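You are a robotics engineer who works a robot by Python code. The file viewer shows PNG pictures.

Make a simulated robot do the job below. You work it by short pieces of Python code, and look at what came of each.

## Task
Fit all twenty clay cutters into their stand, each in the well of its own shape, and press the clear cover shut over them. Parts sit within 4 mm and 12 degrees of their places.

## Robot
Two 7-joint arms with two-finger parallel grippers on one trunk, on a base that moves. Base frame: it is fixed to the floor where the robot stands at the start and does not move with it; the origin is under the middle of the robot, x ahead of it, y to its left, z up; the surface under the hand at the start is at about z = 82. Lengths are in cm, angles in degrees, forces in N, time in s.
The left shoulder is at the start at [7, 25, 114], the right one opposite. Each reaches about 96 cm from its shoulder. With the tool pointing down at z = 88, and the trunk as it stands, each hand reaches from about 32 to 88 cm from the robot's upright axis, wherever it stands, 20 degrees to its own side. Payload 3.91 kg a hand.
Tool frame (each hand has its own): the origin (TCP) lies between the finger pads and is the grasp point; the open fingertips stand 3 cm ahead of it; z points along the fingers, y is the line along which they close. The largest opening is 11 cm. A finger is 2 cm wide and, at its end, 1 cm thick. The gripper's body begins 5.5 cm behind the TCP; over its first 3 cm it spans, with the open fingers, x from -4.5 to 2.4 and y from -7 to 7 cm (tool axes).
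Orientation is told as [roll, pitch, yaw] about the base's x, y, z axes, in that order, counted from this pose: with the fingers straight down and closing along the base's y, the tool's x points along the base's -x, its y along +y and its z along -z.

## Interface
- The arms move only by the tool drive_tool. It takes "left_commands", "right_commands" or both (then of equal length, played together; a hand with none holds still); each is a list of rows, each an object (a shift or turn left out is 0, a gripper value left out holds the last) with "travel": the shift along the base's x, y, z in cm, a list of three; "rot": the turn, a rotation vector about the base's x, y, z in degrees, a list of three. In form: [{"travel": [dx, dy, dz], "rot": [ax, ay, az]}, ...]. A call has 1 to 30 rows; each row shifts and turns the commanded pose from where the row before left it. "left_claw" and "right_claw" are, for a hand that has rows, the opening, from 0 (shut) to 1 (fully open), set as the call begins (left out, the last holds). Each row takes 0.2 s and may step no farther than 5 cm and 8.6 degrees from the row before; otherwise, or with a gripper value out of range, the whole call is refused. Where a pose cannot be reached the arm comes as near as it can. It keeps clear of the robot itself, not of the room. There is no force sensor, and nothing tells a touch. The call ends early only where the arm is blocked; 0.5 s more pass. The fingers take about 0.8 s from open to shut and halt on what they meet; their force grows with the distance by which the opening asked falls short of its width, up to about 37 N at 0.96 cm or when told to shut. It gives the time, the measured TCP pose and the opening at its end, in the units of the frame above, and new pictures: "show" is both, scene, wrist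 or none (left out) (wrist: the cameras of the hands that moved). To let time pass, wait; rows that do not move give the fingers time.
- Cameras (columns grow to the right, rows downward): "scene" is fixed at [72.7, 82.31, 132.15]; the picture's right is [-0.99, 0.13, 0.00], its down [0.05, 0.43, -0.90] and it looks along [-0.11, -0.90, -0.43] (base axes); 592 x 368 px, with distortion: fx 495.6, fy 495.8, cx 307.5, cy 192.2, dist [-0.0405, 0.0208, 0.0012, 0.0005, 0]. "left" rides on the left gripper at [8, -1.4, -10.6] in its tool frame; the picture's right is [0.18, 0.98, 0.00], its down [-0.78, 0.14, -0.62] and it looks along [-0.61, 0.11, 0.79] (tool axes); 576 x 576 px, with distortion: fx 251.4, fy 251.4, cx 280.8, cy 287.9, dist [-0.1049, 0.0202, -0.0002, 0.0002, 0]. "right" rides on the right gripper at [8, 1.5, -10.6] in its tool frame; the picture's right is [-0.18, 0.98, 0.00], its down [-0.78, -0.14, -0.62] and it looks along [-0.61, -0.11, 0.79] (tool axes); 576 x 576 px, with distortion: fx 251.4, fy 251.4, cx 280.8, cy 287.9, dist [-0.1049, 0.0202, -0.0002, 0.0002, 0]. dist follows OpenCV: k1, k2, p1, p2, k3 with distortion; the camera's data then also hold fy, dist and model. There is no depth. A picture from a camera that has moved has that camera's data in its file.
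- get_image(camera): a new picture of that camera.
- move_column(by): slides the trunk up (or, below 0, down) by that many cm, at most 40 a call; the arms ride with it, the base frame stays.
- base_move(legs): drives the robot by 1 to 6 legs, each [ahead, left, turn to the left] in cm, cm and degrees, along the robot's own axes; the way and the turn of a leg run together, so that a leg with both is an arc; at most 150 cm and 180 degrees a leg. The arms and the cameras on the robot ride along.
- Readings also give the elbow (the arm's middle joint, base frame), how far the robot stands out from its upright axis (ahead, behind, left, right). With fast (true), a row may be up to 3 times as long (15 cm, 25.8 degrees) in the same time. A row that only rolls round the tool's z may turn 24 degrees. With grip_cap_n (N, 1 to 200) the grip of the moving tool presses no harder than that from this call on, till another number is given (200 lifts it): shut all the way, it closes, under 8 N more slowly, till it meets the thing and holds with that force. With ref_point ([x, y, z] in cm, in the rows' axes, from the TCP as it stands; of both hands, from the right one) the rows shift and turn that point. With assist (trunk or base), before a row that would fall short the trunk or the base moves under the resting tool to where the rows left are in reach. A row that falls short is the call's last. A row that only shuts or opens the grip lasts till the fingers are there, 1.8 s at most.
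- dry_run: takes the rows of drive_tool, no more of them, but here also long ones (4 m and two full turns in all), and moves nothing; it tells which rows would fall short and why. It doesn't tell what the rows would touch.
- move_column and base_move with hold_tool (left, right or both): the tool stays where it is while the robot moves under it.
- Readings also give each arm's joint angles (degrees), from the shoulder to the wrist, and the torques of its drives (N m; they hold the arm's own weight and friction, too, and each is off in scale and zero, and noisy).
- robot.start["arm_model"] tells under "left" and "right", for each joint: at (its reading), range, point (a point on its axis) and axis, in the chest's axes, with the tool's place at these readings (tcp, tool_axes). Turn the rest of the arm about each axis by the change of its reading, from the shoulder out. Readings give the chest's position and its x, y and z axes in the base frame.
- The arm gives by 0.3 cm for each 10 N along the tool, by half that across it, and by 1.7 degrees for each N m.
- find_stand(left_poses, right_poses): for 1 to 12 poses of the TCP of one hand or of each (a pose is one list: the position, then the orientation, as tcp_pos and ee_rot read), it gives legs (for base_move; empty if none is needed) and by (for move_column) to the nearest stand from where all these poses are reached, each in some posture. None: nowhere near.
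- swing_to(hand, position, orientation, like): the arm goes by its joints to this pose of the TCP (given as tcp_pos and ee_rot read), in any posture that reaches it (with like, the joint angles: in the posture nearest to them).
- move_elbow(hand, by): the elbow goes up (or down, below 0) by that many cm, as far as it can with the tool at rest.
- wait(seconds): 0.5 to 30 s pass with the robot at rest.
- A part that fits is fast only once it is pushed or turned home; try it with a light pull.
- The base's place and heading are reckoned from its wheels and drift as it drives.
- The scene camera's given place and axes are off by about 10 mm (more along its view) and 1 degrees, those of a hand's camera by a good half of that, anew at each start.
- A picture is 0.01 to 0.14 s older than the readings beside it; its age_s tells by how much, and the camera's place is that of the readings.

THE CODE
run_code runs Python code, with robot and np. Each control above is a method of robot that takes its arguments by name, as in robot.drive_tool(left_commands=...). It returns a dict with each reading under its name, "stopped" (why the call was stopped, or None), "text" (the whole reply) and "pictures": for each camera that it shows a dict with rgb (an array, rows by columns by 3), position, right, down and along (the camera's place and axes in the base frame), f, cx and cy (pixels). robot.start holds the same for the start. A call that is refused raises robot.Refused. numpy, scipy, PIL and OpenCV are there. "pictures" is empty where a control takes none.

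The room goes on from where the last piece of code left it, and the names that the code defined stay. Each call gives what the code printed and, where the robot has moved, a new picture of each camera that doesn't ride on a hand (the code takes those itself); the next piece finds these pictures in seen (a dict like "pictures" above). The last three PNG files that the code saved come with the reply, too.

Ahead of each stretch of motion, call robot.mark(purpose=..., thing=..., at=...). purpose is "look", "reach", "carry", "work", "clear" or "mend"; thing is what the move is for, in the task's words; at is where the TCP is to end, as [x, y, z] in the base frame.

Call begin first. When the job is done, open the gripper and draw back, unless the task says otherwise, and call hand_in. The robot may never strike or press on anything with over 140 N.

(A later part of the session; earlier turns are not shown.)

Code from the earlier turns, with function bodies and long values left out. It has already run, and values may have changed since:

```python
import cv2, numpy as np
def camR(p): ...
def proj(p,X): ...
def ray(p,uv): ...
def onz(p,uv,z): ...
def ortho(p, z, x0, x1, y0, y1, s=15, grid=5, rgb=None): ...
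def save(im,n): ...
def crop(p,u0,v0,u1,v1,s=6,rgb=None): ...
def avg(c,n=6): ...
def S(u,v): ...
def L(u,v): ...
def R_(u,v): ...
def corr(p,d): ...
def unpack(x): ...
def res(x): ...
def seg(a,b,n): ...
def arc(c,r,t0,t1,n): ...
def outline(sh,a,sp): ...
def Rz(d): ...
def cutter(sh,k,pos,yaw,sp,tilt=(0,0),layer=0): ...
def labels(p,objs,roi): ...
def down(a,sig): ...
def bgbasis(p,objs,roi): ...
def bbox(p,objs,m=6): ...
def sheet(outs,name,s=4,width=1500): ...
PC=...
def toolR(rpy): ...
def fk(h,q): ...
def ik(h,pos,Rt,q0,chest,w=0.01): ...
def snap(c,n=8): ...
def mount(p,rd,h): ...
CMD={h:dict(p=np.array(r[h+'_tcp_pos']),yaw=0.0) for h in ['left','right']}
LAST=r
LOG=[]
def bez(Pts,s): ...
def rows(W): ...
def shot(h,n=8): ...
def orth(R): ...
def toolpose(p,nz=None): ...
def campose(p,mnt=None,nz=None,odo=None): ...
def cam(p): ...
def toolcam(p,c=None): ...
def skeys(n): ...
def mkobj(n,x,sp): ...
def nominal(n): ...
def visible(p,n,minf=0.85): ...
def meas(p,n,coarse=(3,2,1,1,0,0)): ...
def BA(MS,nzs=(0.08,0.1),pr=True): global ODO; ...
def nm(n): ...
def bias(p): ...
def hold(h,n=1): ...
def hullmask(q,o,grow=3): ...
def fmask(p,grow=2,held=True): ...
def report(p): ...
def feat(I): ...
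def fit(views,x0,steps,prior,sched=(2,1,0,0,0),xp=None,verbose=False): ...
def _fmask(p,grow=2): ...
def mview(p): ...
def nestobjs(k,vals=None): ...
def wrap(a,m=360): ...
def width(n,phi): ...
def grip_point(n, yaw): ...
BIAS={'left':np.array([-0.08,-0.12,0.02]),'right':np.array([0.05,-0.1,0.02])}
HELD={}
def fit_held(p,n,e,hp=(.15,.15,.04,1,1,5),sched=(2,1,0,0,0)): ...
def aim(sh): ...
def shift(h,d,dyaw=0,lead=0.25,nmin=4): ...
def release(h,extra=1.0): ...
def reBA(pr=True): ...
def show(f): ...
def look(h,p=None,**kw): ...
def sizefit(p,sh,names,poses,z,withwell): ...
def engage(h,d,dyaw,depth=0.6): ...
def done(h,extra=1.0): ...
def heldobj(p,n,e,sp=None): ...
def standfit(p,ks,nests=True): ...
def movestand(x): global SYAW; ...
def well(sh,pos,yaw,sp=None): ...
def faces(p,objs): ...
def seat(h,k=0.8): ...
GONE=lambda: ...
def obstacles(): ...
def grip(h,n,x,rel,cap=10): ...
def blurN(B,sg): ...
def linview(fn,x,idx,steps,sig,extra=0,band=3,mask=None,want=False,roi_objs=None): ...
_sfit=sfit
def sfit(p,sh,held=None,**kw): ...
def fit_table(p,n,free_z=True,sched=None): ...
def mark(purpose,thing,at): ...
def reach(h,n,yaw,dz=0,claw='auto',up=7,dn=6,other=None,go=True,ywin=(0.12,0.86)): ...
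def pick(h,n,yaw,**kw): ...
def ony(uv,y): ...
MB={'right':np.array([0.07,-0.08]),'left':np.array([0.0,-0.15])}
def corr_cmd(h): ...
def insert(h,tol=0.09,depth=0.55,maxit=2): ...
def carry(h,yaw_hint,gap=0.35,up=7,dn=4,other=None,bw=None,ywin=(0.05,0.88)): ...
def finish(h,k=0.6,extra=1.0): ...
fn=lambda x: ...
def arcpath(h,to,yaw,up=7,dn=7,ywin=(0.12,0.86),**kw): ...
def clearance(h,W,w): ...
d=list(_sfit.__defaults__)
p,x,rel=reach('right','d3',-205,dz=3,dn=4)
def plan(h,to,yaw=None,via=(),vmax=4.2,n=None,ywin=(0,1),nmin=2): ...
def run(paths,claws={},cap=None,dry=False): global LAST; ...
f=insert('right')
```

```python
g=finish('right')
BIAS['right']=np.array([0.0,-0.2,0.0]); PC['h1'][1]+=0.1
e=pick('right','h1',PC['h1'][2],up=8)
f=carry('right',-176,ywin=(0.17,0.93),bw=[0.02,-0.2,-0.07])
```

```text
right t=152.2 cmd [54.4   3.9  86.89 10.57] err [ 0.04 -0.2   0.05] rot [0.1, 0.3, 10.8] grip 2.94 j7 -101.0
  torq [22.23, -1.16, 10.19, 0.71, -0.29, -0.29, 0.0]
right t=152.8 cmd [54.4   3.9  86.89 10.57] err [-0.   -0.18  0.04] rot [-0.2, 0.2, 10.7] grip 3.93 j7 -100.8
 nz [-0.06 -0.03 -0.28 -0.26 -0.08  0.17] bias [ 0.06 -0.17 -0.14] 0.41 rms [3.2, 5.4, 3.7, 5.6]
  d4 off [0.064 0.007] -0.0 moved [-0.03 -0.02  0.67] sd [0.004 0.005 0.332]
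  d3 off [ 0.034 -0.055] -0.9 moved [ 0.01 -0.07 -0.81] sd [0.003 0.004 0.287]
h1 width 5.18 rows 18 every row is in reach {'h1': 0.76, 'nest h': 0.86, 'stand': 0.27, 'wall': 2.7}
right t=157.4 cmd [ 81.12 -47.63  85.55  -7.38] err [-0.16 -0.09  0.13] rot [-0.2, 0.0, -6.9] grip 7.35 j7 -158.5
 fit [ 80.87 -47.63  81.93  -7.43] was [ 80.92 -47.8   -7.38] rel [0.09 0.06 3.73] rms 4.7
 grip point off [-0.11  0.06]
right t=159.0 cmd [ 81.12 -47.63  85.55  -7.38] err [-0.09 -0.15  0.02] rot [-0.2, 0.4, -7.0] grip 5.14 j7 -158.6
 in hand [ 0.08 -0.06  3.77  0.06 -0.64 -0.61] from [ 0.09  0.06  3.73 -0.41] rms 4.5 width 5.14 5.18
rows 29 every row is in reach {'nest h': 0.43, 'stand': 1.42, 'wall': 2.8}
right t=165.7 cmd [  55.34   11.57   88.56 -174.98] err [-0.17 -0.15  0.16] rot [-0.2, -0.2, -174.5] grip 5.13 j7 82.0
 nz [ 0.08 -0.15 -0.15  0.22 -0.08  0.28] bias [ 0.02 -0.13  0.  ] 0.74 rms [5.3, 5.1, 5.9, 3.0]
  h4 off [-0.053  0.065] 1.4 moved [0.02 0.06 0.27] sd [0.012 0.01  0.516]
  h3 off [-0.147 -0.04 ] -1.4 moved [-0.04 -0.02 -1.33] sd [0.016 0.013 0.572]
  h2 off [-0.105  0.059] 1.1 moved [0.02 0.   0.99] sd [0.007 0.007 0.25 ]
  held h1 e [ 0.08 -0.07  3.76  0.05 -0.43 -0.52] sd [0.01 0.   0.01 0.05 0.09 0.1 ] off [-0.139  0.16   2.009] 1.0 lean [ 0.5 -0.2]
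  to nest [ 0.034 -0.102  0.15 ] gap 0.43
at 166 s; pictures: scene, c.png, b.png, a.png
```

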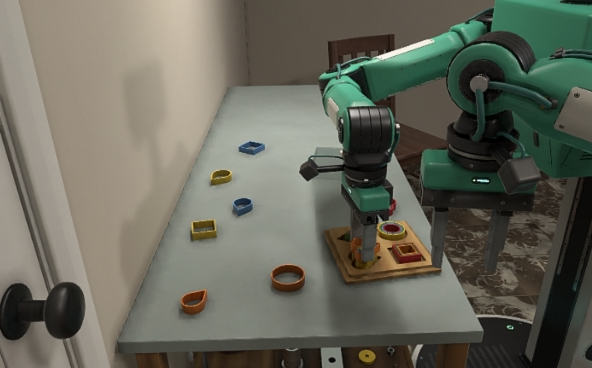

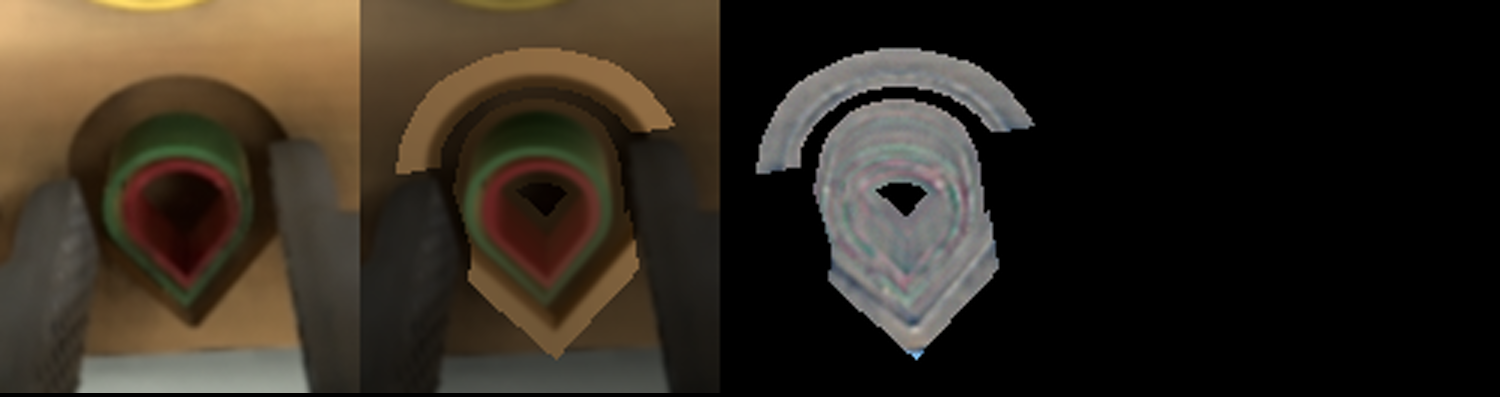

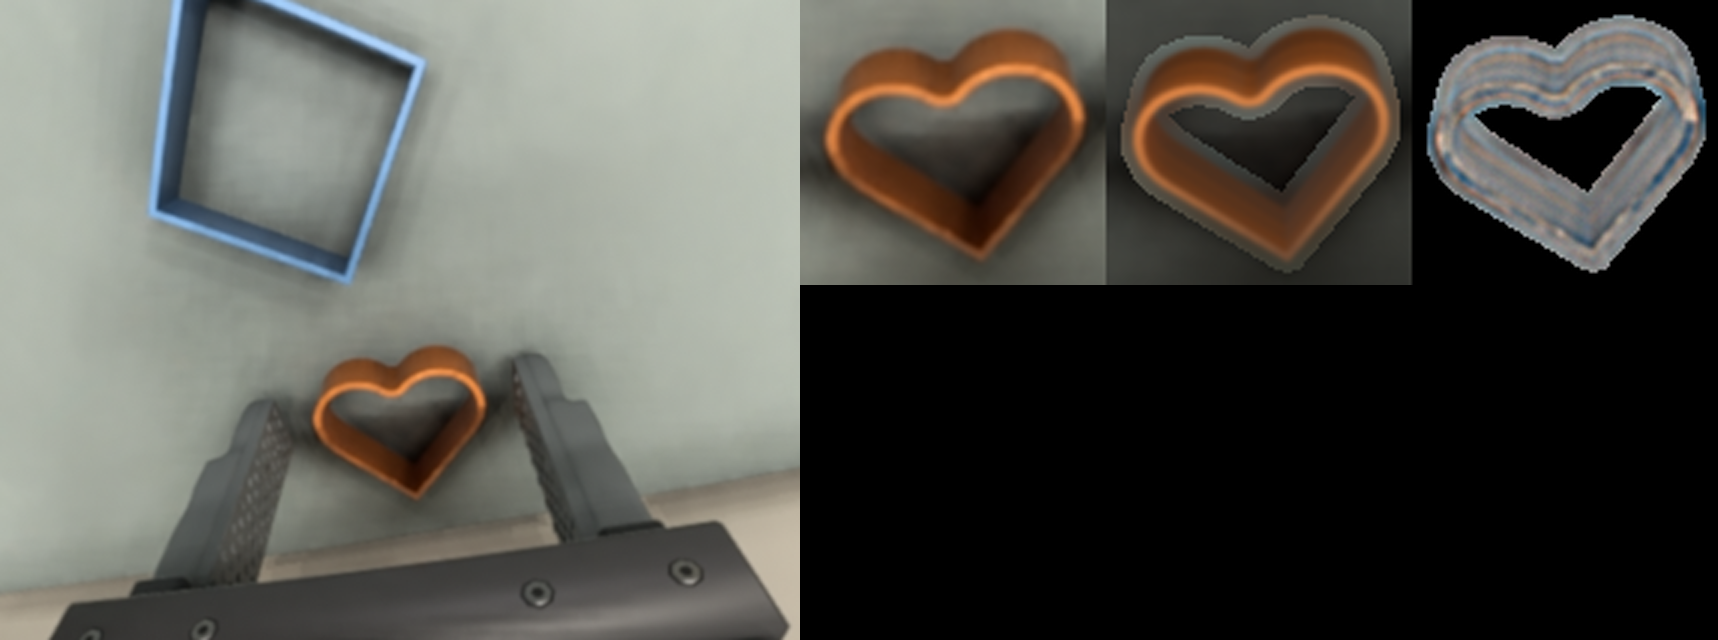

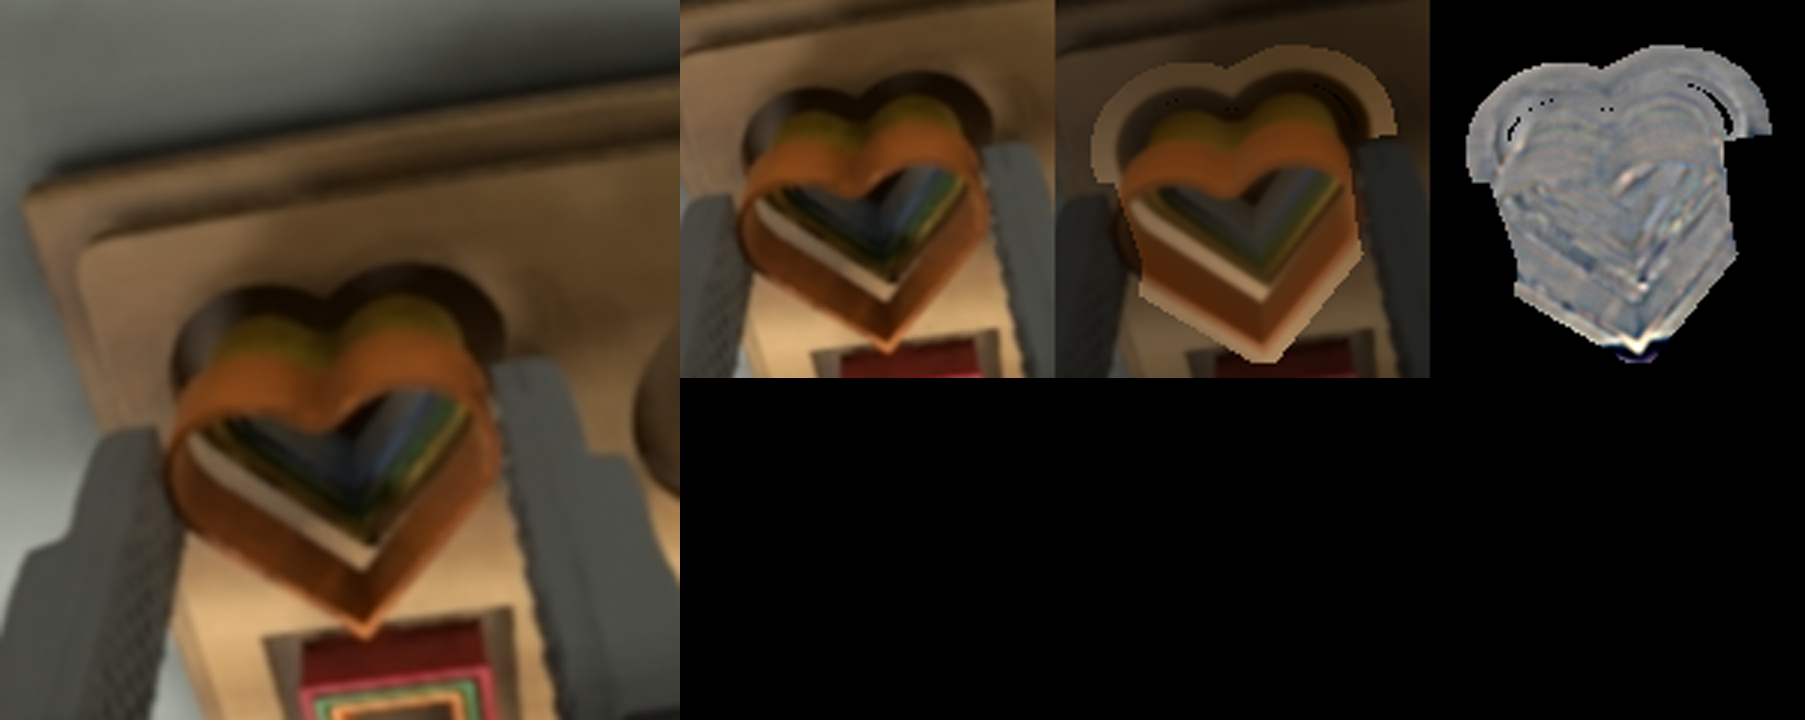

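```python
f=insert('right',tol=0.12)
```

```text
right t=166.8 cmd [  55.36   11.49   87.57 -175.25] err [-0.21 -0.15  0.48] rot [-0.3, -0.1, -175.0] grip 5.15 j7 82.4
  torq [18.39, -2.32, 5.21, 0.61, -0.26, -0.41, -0.02]
 nz [ 0.07 -0.17 -0.18  0.29 -0.07  0.23] bias [-0.03 -0.28  0.49] 0.46 rms [4.5, 4.7, 5.7, 3.0]
  h4 off [-0.05   0.058] 1.1 moved [ 0.02  0.06 -0.11] sd [0.008 0.007 0.367]
  h3 off [-0.172 -0.086] -0.9 moved [-0.07 -0.07 -0.83] sd [0.013 0.011 0.391]
  h2 off [-0.111  0.081] 0.2 moved [0.02 0.02 0.09] sd [0.006 0.005 0.133]
  held h1 e [ 0.07 -0.06  3.76 -0.22 -0.43 -0.73] sd [0.01 0.   0.01 0.12 0.12 0.1 ] off [-0.171 -0.077  1.508] 0.2 lean [ 0.5 -0.7]
  to nest [0.06  0.157 0.021] gap -0.07
  slip [-0.01  0.01  0.   -0.27 -0.01 -0.21]
at 167 s; pictures: scene, a.png
```

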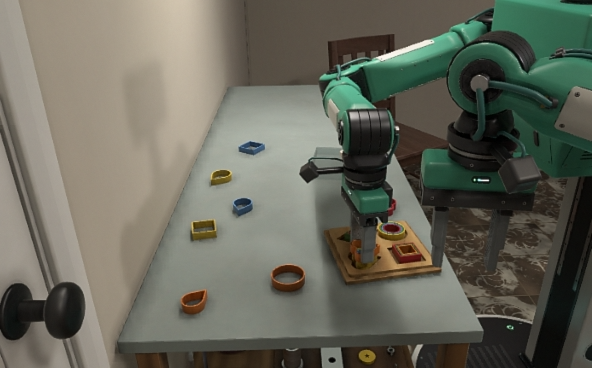

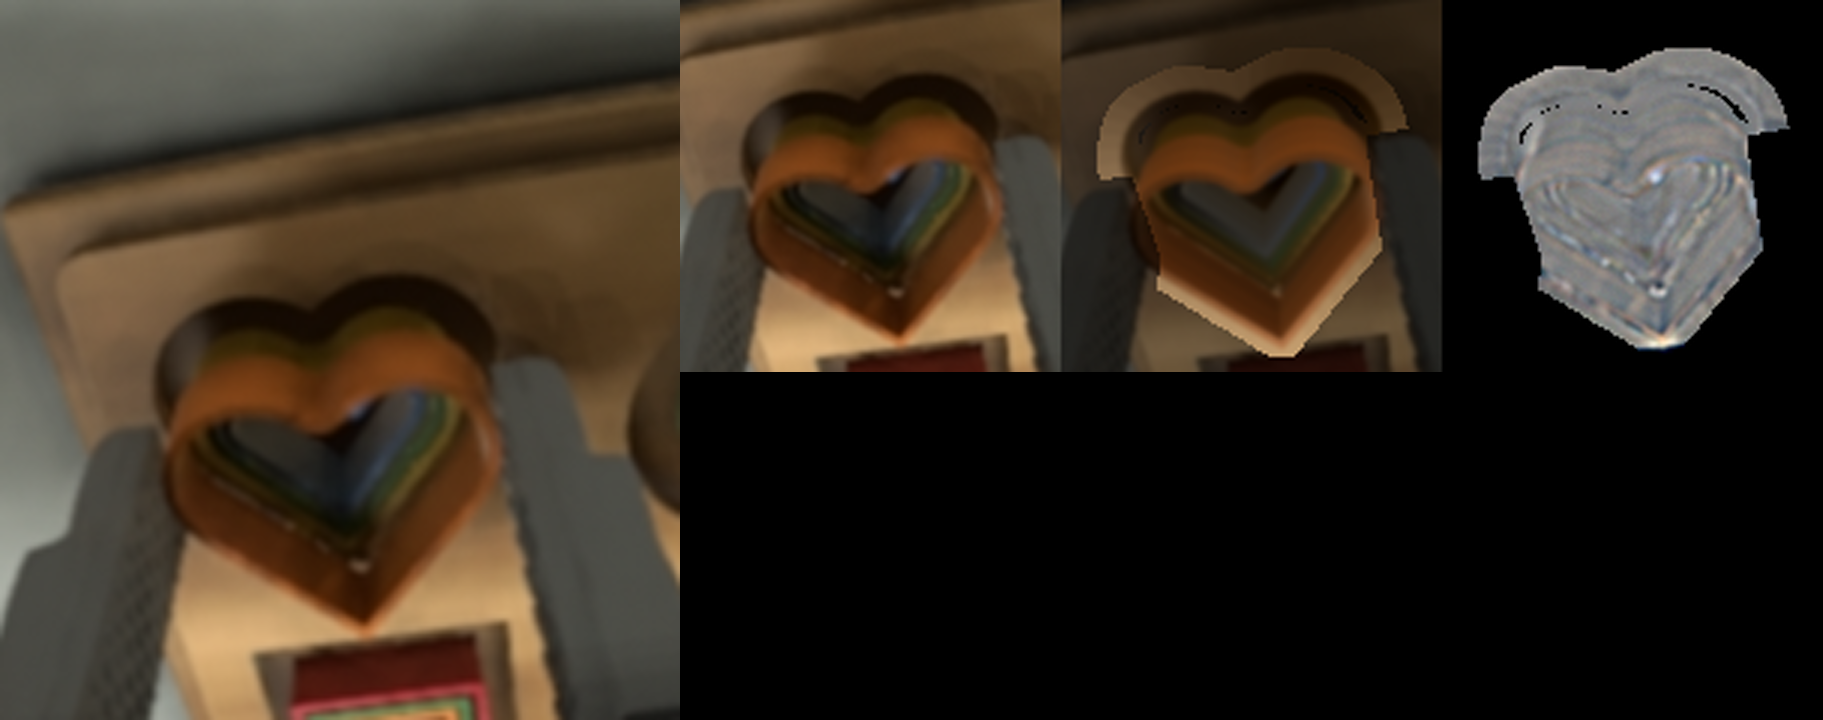

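```python
mark('mend',nm('h1'),[55.4,11.4,86.9])
c=CMD['right']; W=np.array([np.r_[c['p']+d_,c['yaw']] for d_ in([0,0,0],[0,0,0.45],[0.02,0.03,0.72],[0.04,0.08,0.76])])
r=run({'right':W}); print(r['right_joint torques']); f=look('right')
```

```text
right t=167.9 cmd [  55.4    11.57   88.33 -175.25] err [-0.27 -0.08 -0.07] rot [0.2, -0.2, -175.0] grip 5.14 j7 82.4
[22.73, -1.5, 9.85, 1.72, -0.22, -0.21, 0.01]
 nz [ 0.07 -0.26 -0.09  0.01  0.05  0.16] bias [-0.01 -0.25 -0.1 ] 0.43 rms [4.9, 4.7, 5.9, 3.2]
  h4 off [-0.049  0.044] 1.3 moved [0.02 0.04 0.11] sd [0.01  0.008 0.492]
  h3 off [-0.19  -0.131] -0.6 moved [-0.09 -0.11 -0.53] sd [0.011 0.012 0.405]
  h2 off [-0.126  0.083] 0.6 moved [0.   0.02 0.43] sd [0.006 0.006 0.141]
  held h1 e [ 0.06 -0.07  3.75  0.02 -0.46 -0.56] sd [0.   0.   0.01 0.05 0.1  0.09] off [-0.135  0.016  1.686] 0.3 lean [0.6 0.1]
  to nest [0.009 0.067 0.217] gap 0.11
at 168 s; pictures: scene, a.png
```

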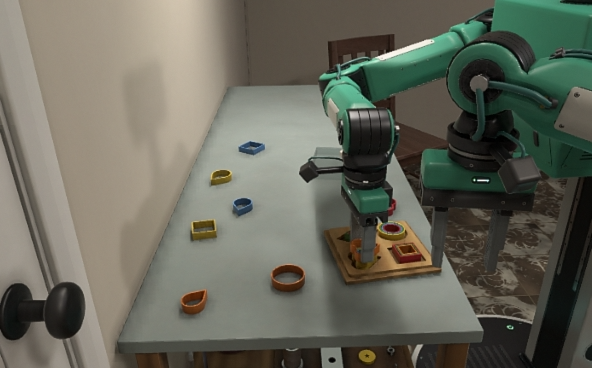

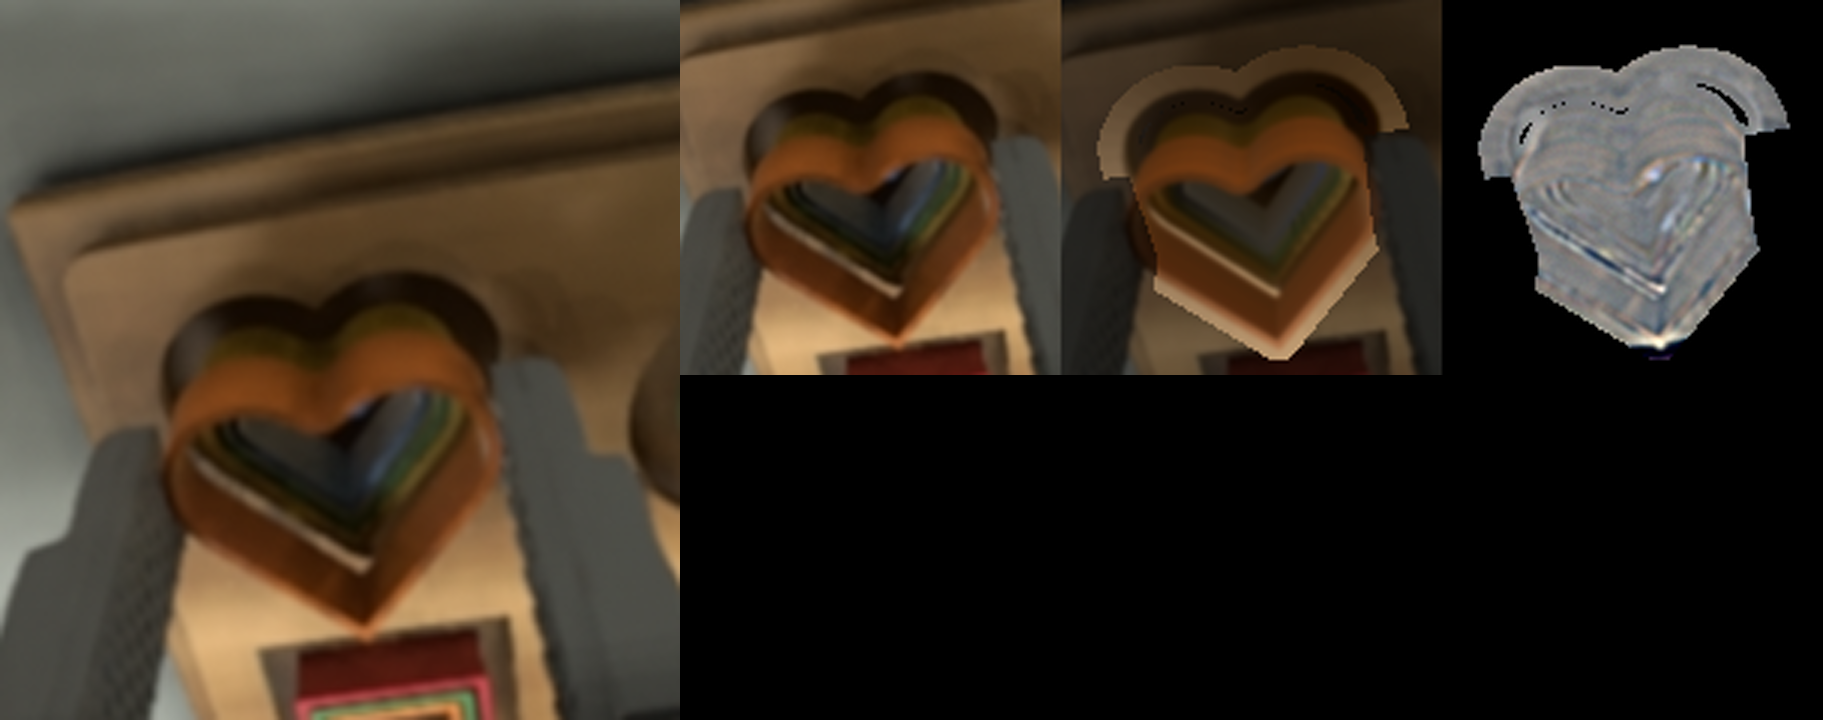

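```python
mark('carry',nm('h1'),[55.4,11.6,86.9])
f=engage('right',[0.0,0.055],0,depth=0.5)
```

```text
right t=169.0 cmd [  55.4    11.62   87.72 -175.25] err [-0.18 -0.22 -0.  ] rot [0.2, -0.2, -175.0] grip 5.14 j7 82.4
  torq [22.13, -2.71, 9.97, 1.59, -0.26, -0.24, -0.05]
 nz [-0.05 -0.21 -0.07  0.02 -0.03  0.26] bias [-0.06 -0.27 -0.03] 0.46 rms [3.4, 5.2, 5.7, 3.0]
  h4 off [-0.059  0.048] 0.5 moved [ 0.01  0.05 -0.65] sd [0.008 0.008 0.313]
  h3 off [-0.033 -0.073] -1.3 moved [ 0.07 -0.06 -1.27] sd [0.011 0.009 0.326]
  h2 off [-0.113  0.104] 0.1 moved [ 0.01  0.05 -0.02] sd [0.006 0.006 0.19 ]
  held h1 e [ 0.09 -0.06  3.73 -0.22 -0.19 -0.48] sd [0.01 0.   0.01 0.12 0.14 0.11] off [-0.147  0.04   1.173] 0.5 lean [ 0.4 -0.1]
  to nest [ 0.034  0.063 -0.336] gap -0.4
  slip [ 0.03  0.   -0.02 -0.24  0.27  0.08]
at 169 s; pictures: scene, a.png
```

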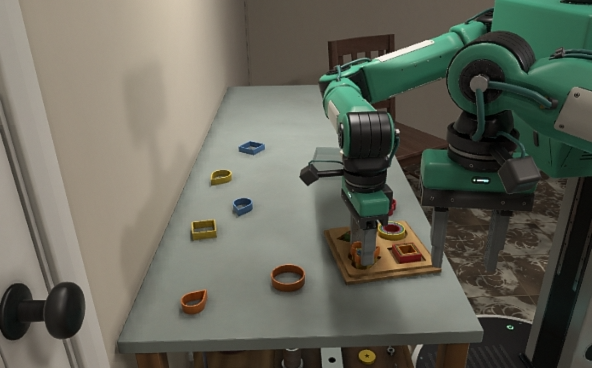

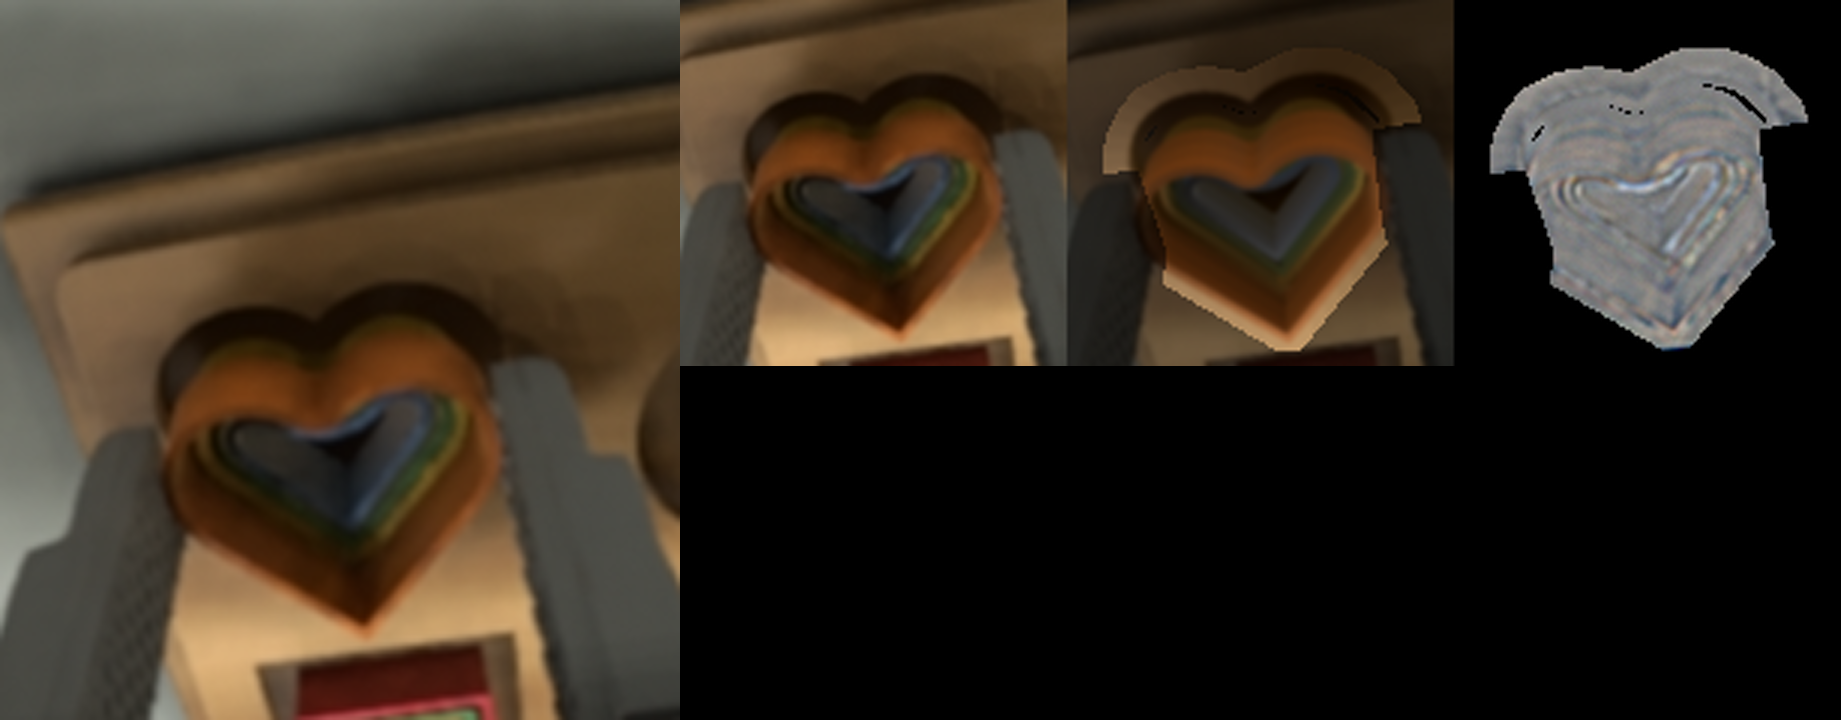

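```python
g=finish('right',k=0.9)
BIAS['right']=np.array([0.0,-0.1,-0.03])
e=pick('right','h0',PC['h0'][2]-180)
f=carry('right',4,bw=[0.0,-0.18,-0.05],ywin=(0.03,0.93))
```

```text
right t=170.2 cmd [  55.53   11.58   86.87 -175.66] err [-0.31 -0.12  0.05] rot [0.1, -0.1, -175.5] grip 5.14 j7 82.5
  torq [21.98, -2.21, 9.7, 1.85, -0.28, -0.27, -0.02]
right t=170.8 cmd [  55.53   11.58   86.87 -175.66] err [-0.32 -0.12  0.04] rot [0.2, -0.2, -175.5] grip 6.12 j7 82.5
 nz [ 0.08 -0.14 -0.1   0.06  0.15  0.19] bias [-0.08 -0.27 -0.01] 0.42 rms [3.6, 4.2, 3.0]
  h4 off [-0.043  0.051] 0.9 moved [ 0.03  0.05 -0.24] sd [0.004 0.005 0.098]
  h3 off [-0.075  0.022] -0.3 moved [ 0.03  0.04 -0.24] sd [0.006 0.006 0.118]
  h2 off [-0.07   0.067] -0.1 moved [ 0.06  0.01 -0.27] sd [0.004 0.005 0.063]
  h1 off [-0.027  0.054] -0.1 moved [-0.01  0.05 -0.15] sd [0.005 0.005 0.098]
h0 width 5.78 rows 10 every row is in reach {'h0': 0.95, 'nest h': 1.3, 'nest d': 1.18, 'stand': 0.26}
right t=173.2 cmd [  45.43   -8.54   85.58 -209.67] err [-0.07  0.11 -0.17] rot [-0.2, 0.0, 150.6] grip 7.91 j7 127.5
 fit [ 45.18  -8.4   81.82 -29.89] was [ 45.26  -8.54 -29.67] rel [-0.3   0.06  3.71] rms 3.5
 grip point off [-0.1   0.05]
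right t=175.0 cmd [  45.43   -8.54   85.58 -209.67] err [-0.03 -0.04 -0.11] rot [0.2, -0.1, 150.6] grip 5.74 j7 127.5
 in hand [ -0.24  -0.05   3.7   -0.05   0.46 179.28] from [ -0.3    0.06   3.71 179.47] rms 3.8 width 5.74 5.78
rows 27 every row is in reach {'nest h': 0.42, 'stand': 1.41}
right t=180.6 cmd [55.29 11.64 88.47  4.89] err [-0.06 -0.13 -0.12] rot [0.0, 0.1, 5.1] grip 5.74 j7 -95.7
 nz [ 0.12 -0.01 -0.11 -0.21 -0.07  0.29] bias [-0.09 -0.22 -0.06] 0.43 rms [3.8, 5.9, 4.6, 3.0]
  h4 off [-0.035  0.045] 0.4 moved [ 0.01 -0.01 -0.51] sd [0.007 0.006 0.317]
  h3 off [-0.107  0.025] 0.3 moved [-0.03  0.    0.66] sd [0.008 0.006 0.258]
  h2 off [-0.105  0.063] -0.3 moved [-0.03 -0.   -0.16] sd [0.008 0.007 0.254]
  h1 off [-0.049  0.051] 1.0 moved [-0.02 -0.    1.15] sd [0.007 0.007 0.192]
  held h0 e [ -0.22  -0.06   3.7   -0.06   1.07 179.46] sd [0.01 0.   0.01 0.05 0.12 0.08] off [-0.138  0.001  1.913] 0.5 lean [1.1 0.3]
  to nest [0.088 0.05  0.539] gap 0.34
at 181 s; pictures: scene, c.png, b.png, a.png
```

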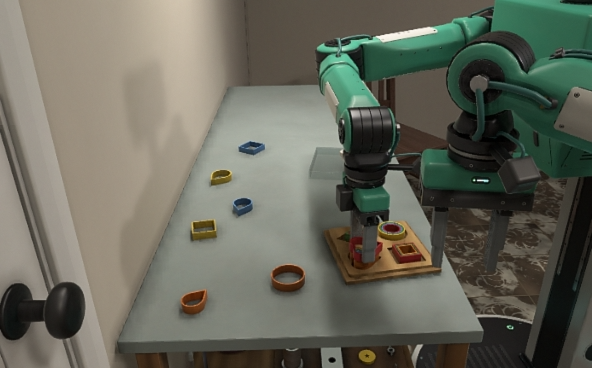

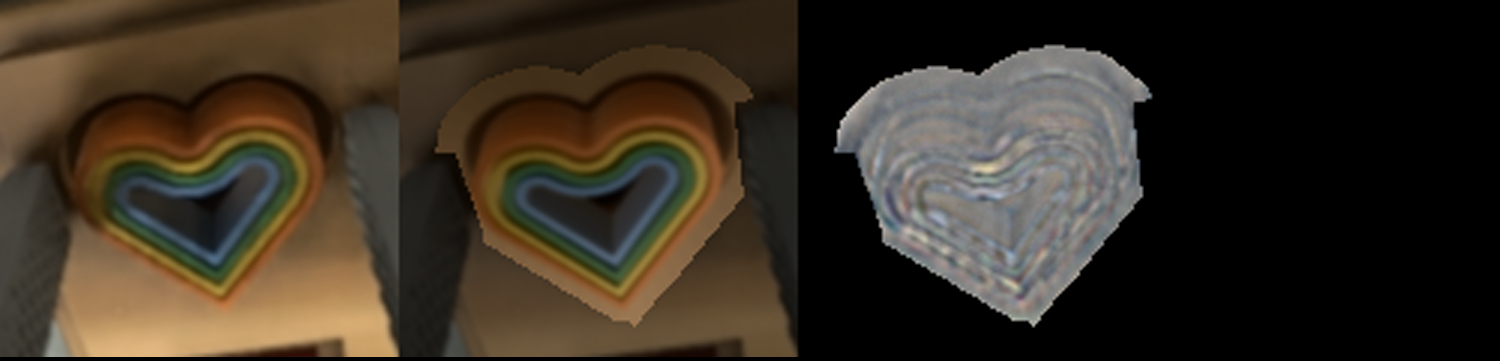

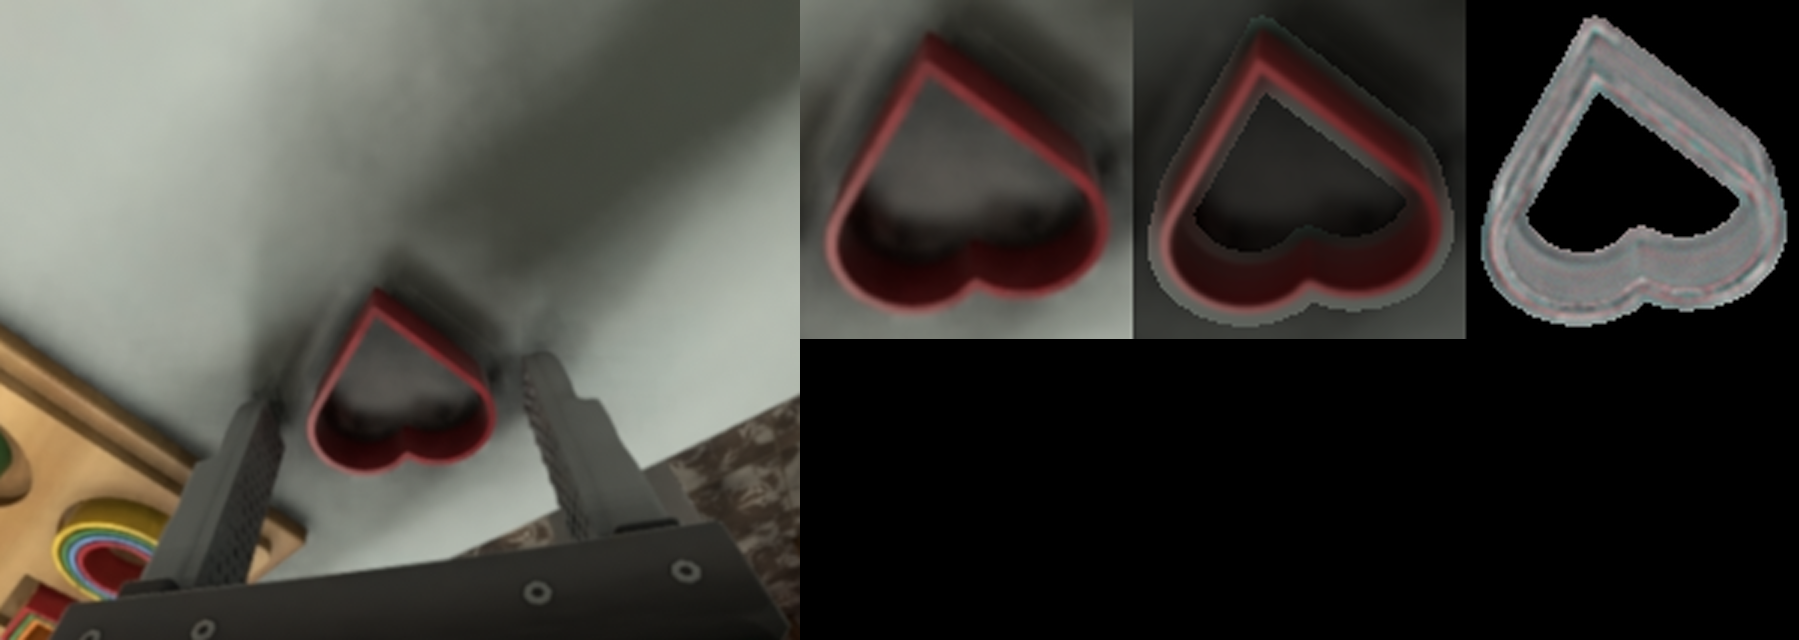

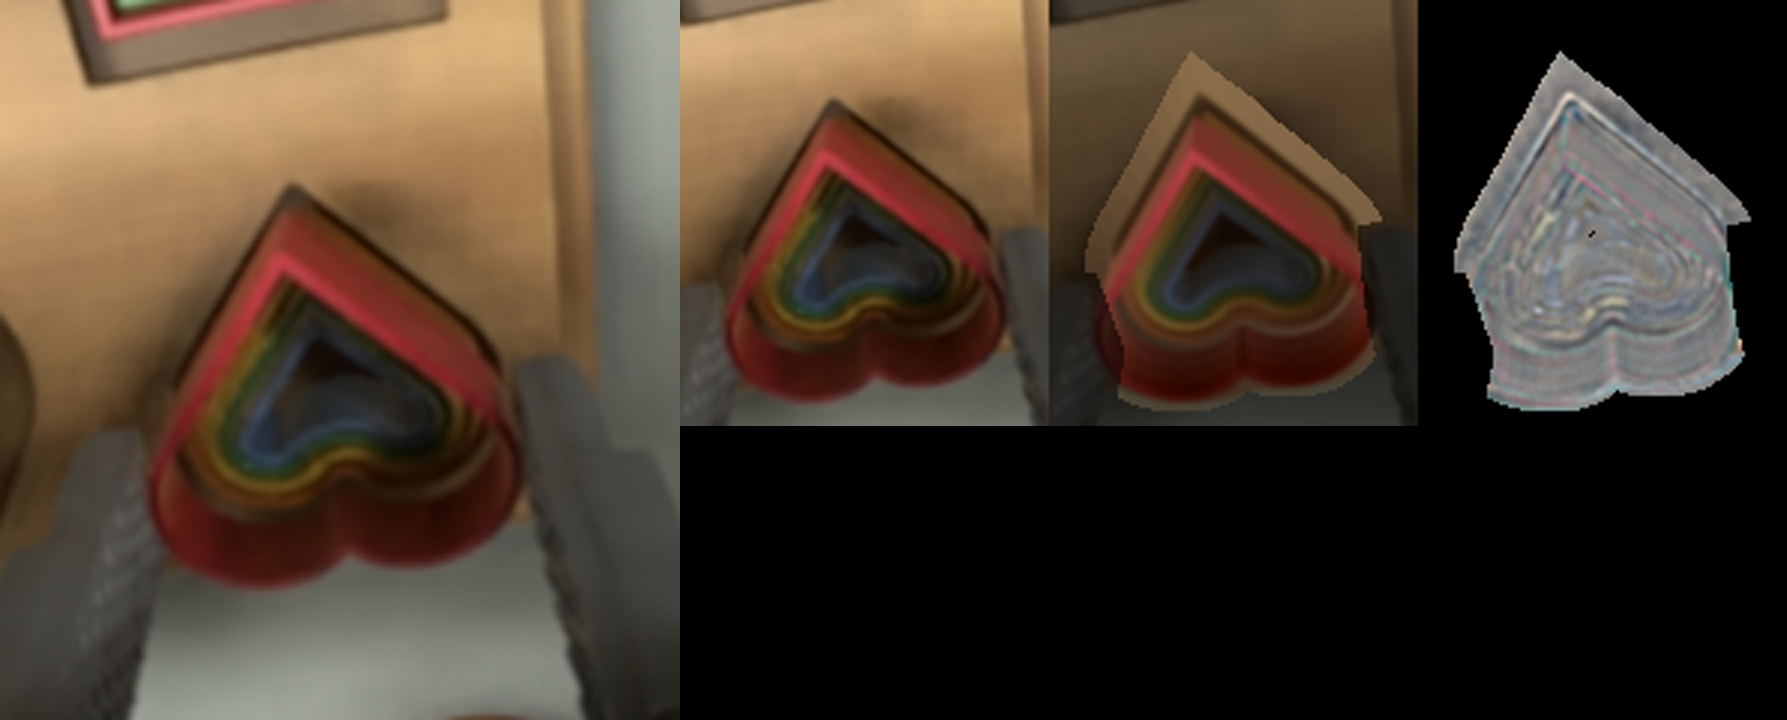

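```python
MB['right']=np.array([-0.03,-0.2])
f=insert('right',depth=0.7)
```

```text
right t=181.4 cmd [55.36 11.68 88.35  4.85] err [-0.08 -0.15 -0.02] rot [0.0, 0.1, 5.0] grip 5.74 j7 -95.7
  torq [22.54, -1.0, 10.21, -0.3, -0.22, -0.3, -0.09]
 nz [ 0.03 -0.11 -0.13 -0.31  0.01  0.19] bias [-0.11 -0.21 -0.06] 0.49 rms [3.9, 6.0, 4.6, 3.0]
  h4 off [-0.035  0.054] 0.3 moved [ 0.01  0.   -0.67] sd [0.007 0.007 0.347]
  h3 off [-0.108  0.015] 0.3 moved [-0.03 -0.01  0.58] sd [0.009 0.007 0.241]
  h2 off [-0.133  0.061] 0.9 moved [-0.06 -0.01  1.02] sd [0.01  0.009 0.288]
  h1 off [-0.021  0.077] 0.8 moved [0.01 0.02 0.88] sd [0.007 0.007 0.208]
  held h0 e [ -0.19  -0.05   3.7   -0.06   1.65 179.32] sd [0.01 0.   0.01 0.05 0.13 0.08] off [-0.131  0.054  1.797] 0.4 lean [1.7 0.4]
  to nest [0.11  0.023 0.39 ] gap 0.22
right t=182.1 cmd [55.44 11.7  88.35  4.8 ] err [-0.21 -0.12  0.22] rot [0.0, 0.1, 5.1] grip 5.74 j7 -95.9
  torq [22.93, -0.25, 10.27, 0.2, -0.23, -0.21, 0.0]
 nz [ 0.14 -0.03 -0.09 -0.24 -0.    0.31] bias [-0.12 -0.22 -0.05] 0.56 rms [4.1, 6.3, 4.8, 3.1]
  h4 off [-0.038  0.044] -0.1 moved [ 0.01 -0.01 -1.01] sd [0.007 0.007 0.323]
  h3 off [-0.121  0.029] -0.7 moved [-0.05  0.01 -0.36] sd [0.009 0.007 0.352]
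  h2 off [-0.103  0.07 ] -0.4 moved [-0.03  0.   -0.31] sd [0.009 0.009 0.28 ]
  h1 off [-0.061  0.044] 0.7 moved [-0.03 -0.01  0.84] sd [0.008 0.008 0.198]
  held h0 e [ -0.2   -0.06   3.69  -0.07   1.42 179.47] sd [0.01 0.   0.01 0.05 0.14 0.09] off [-0.052  0.054  1.817] 0.6 lean [1.5 0.4]
  to nest [-0.009 -0.01   0.178] gap 0.24
right t=183.3 cmd [55.41 11.69 87.4   4.6 ] err [-0.16 -0.16  0.46] rot [-0.4, 0.0, 4.9] grip 5.76 j7 -96.0
  torq [18.77, -0.11, 6.89, 0.09, -0.19, -0.74, -0.04]
 nz [ 0.09  0.01 -0.09 -0.23 -0.01  0.28] bias [-0.05 -0.17  0.29] 0.68 rms [3.8, 6.0, 4.6, 2.9]
  h4 off [-0.05   0.054] 1.2 moved [-0.01  0.    0.26] sd [0.004 0.004 0.193]
  h3 off [-0.11   0.032] -0.4 moved [-0.04  0.01 -0.06] sd [0.009 0.007 0.24 ]
  h2 off [-0.098  0.053] -0.5 moved [-0.03 -0.01 -0.34] sd [0.007 0.006 0.198]
  h1 off [-0.018  0.012] -0.1 moved [ 0.01 -0.04  0.02] sd [0.009 0.008 0.213]
  held h0 e [ -0.11  -0.05   3.48  -0.91   2.86 179.3 ] sd [0.01 0.   0.01 0.1  0.15 0.09] off [-0.096  0.079  1.424] 0.3 lean [2.8 1.7]
  to nest [ 0.079 -0.067 -0.348] gap -0.15
  slip [ 0.09  0.01 -0.21 -0.83  1.44 -0.17]
at 183 s; pictures: scene, a.png
```

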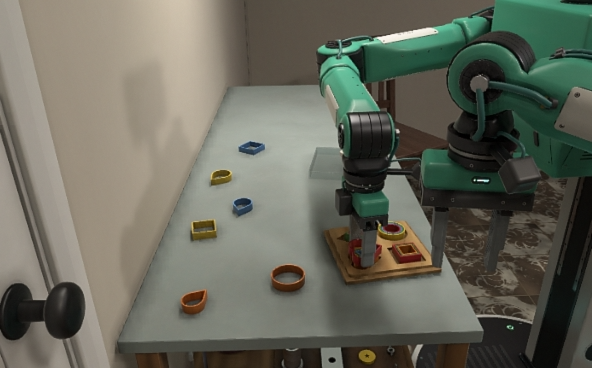

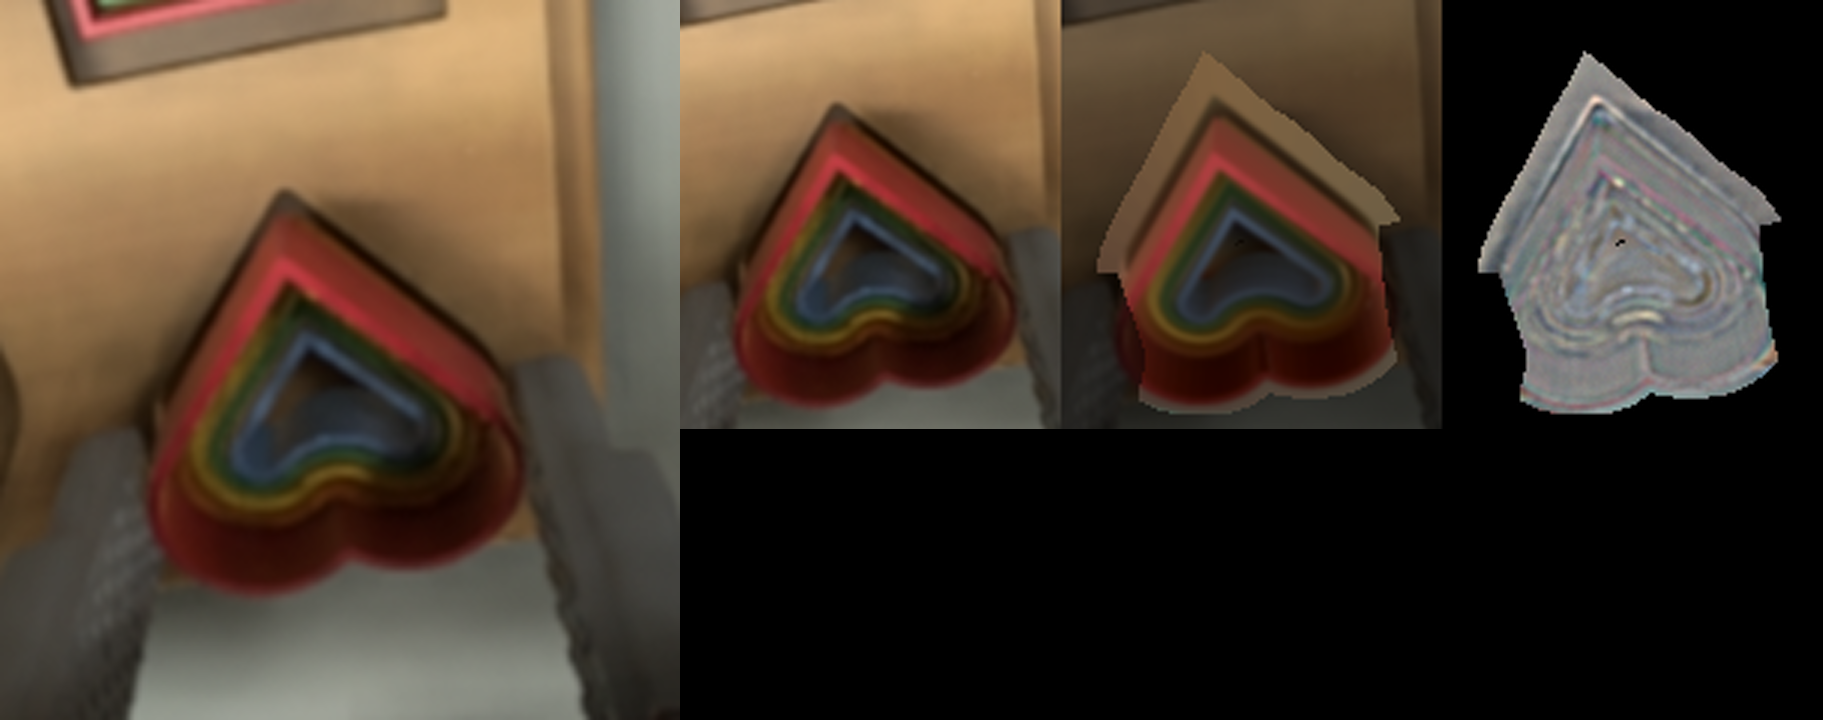

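```python
mark('mend',nm('h0'),[55.4,11.6,86.9]); H=HELD['right']; H['e']=f['e'].copy(); H['e'][3]=-0.3
c=CMD['right']; W=np.array([np.r_[c['p']+d_,c['yaw']+dy] for d_,dy in(([0,0,0],0),([0,0,0.3],0),([0,-0.04,0.45],-0.2),([0.0,-0.08,0.47],-0.3))])
r=run({'right':W}); print(r['right_joint torques']); f=look('right',layer=0,hp=(.06,.02,.1,.5,2,1))
save(crop(f['p'],215,180,345,315,9),'b.png')
```

```text
right t=184.0 cmd [55.41 11.61 87.87  4.3 ] err [-0.18  0.02 -0.05] rot [-0.2, 0.2, 4.5] grip 5.76 j7 -95.5
[22.49, -0.17, 10.36, 0.39, -0.2, -0.21, -0.01]
 nz [ 0.05  0.04 -0.17 -0.07  0.    0.56] bias [-0.05 -0.08 -0.14] 0.78 rms [4.0, 6.1, 4.7, 2.9]
  h4 off [-0.047  0.054] 1.4 moved [-0.    0.    0.45] sd [0.004 0.004 0.184]
  h3 off [-0.092  0.022] -0.6 moved [-0.02 -0.   -0.29] sd [0.009 0.007 0.232]
  h2 off [-0.072  0.001] -0.1 moved [-0.   -0.07  0.06] sd [0.008 0.006 0.252]
  h1 off [-0.055  0.063] 0.8 moved [-0.03  0.01  0.87] sd [0.008 0.007 0.189]
  held h0 e [ -0.14  -0.08   3.5   -2.33   2.58 179.37] sd [0.01 0.   0.01 0.13 0.15 0.09] off [-0.07   0.068  1.44 ] 0.1 lean [2.5 2.9]
  to nest [ 0.015 -0.006  0.64 ] gap -0.13
at 184 s; pictures: scene, a.png, b.png
```

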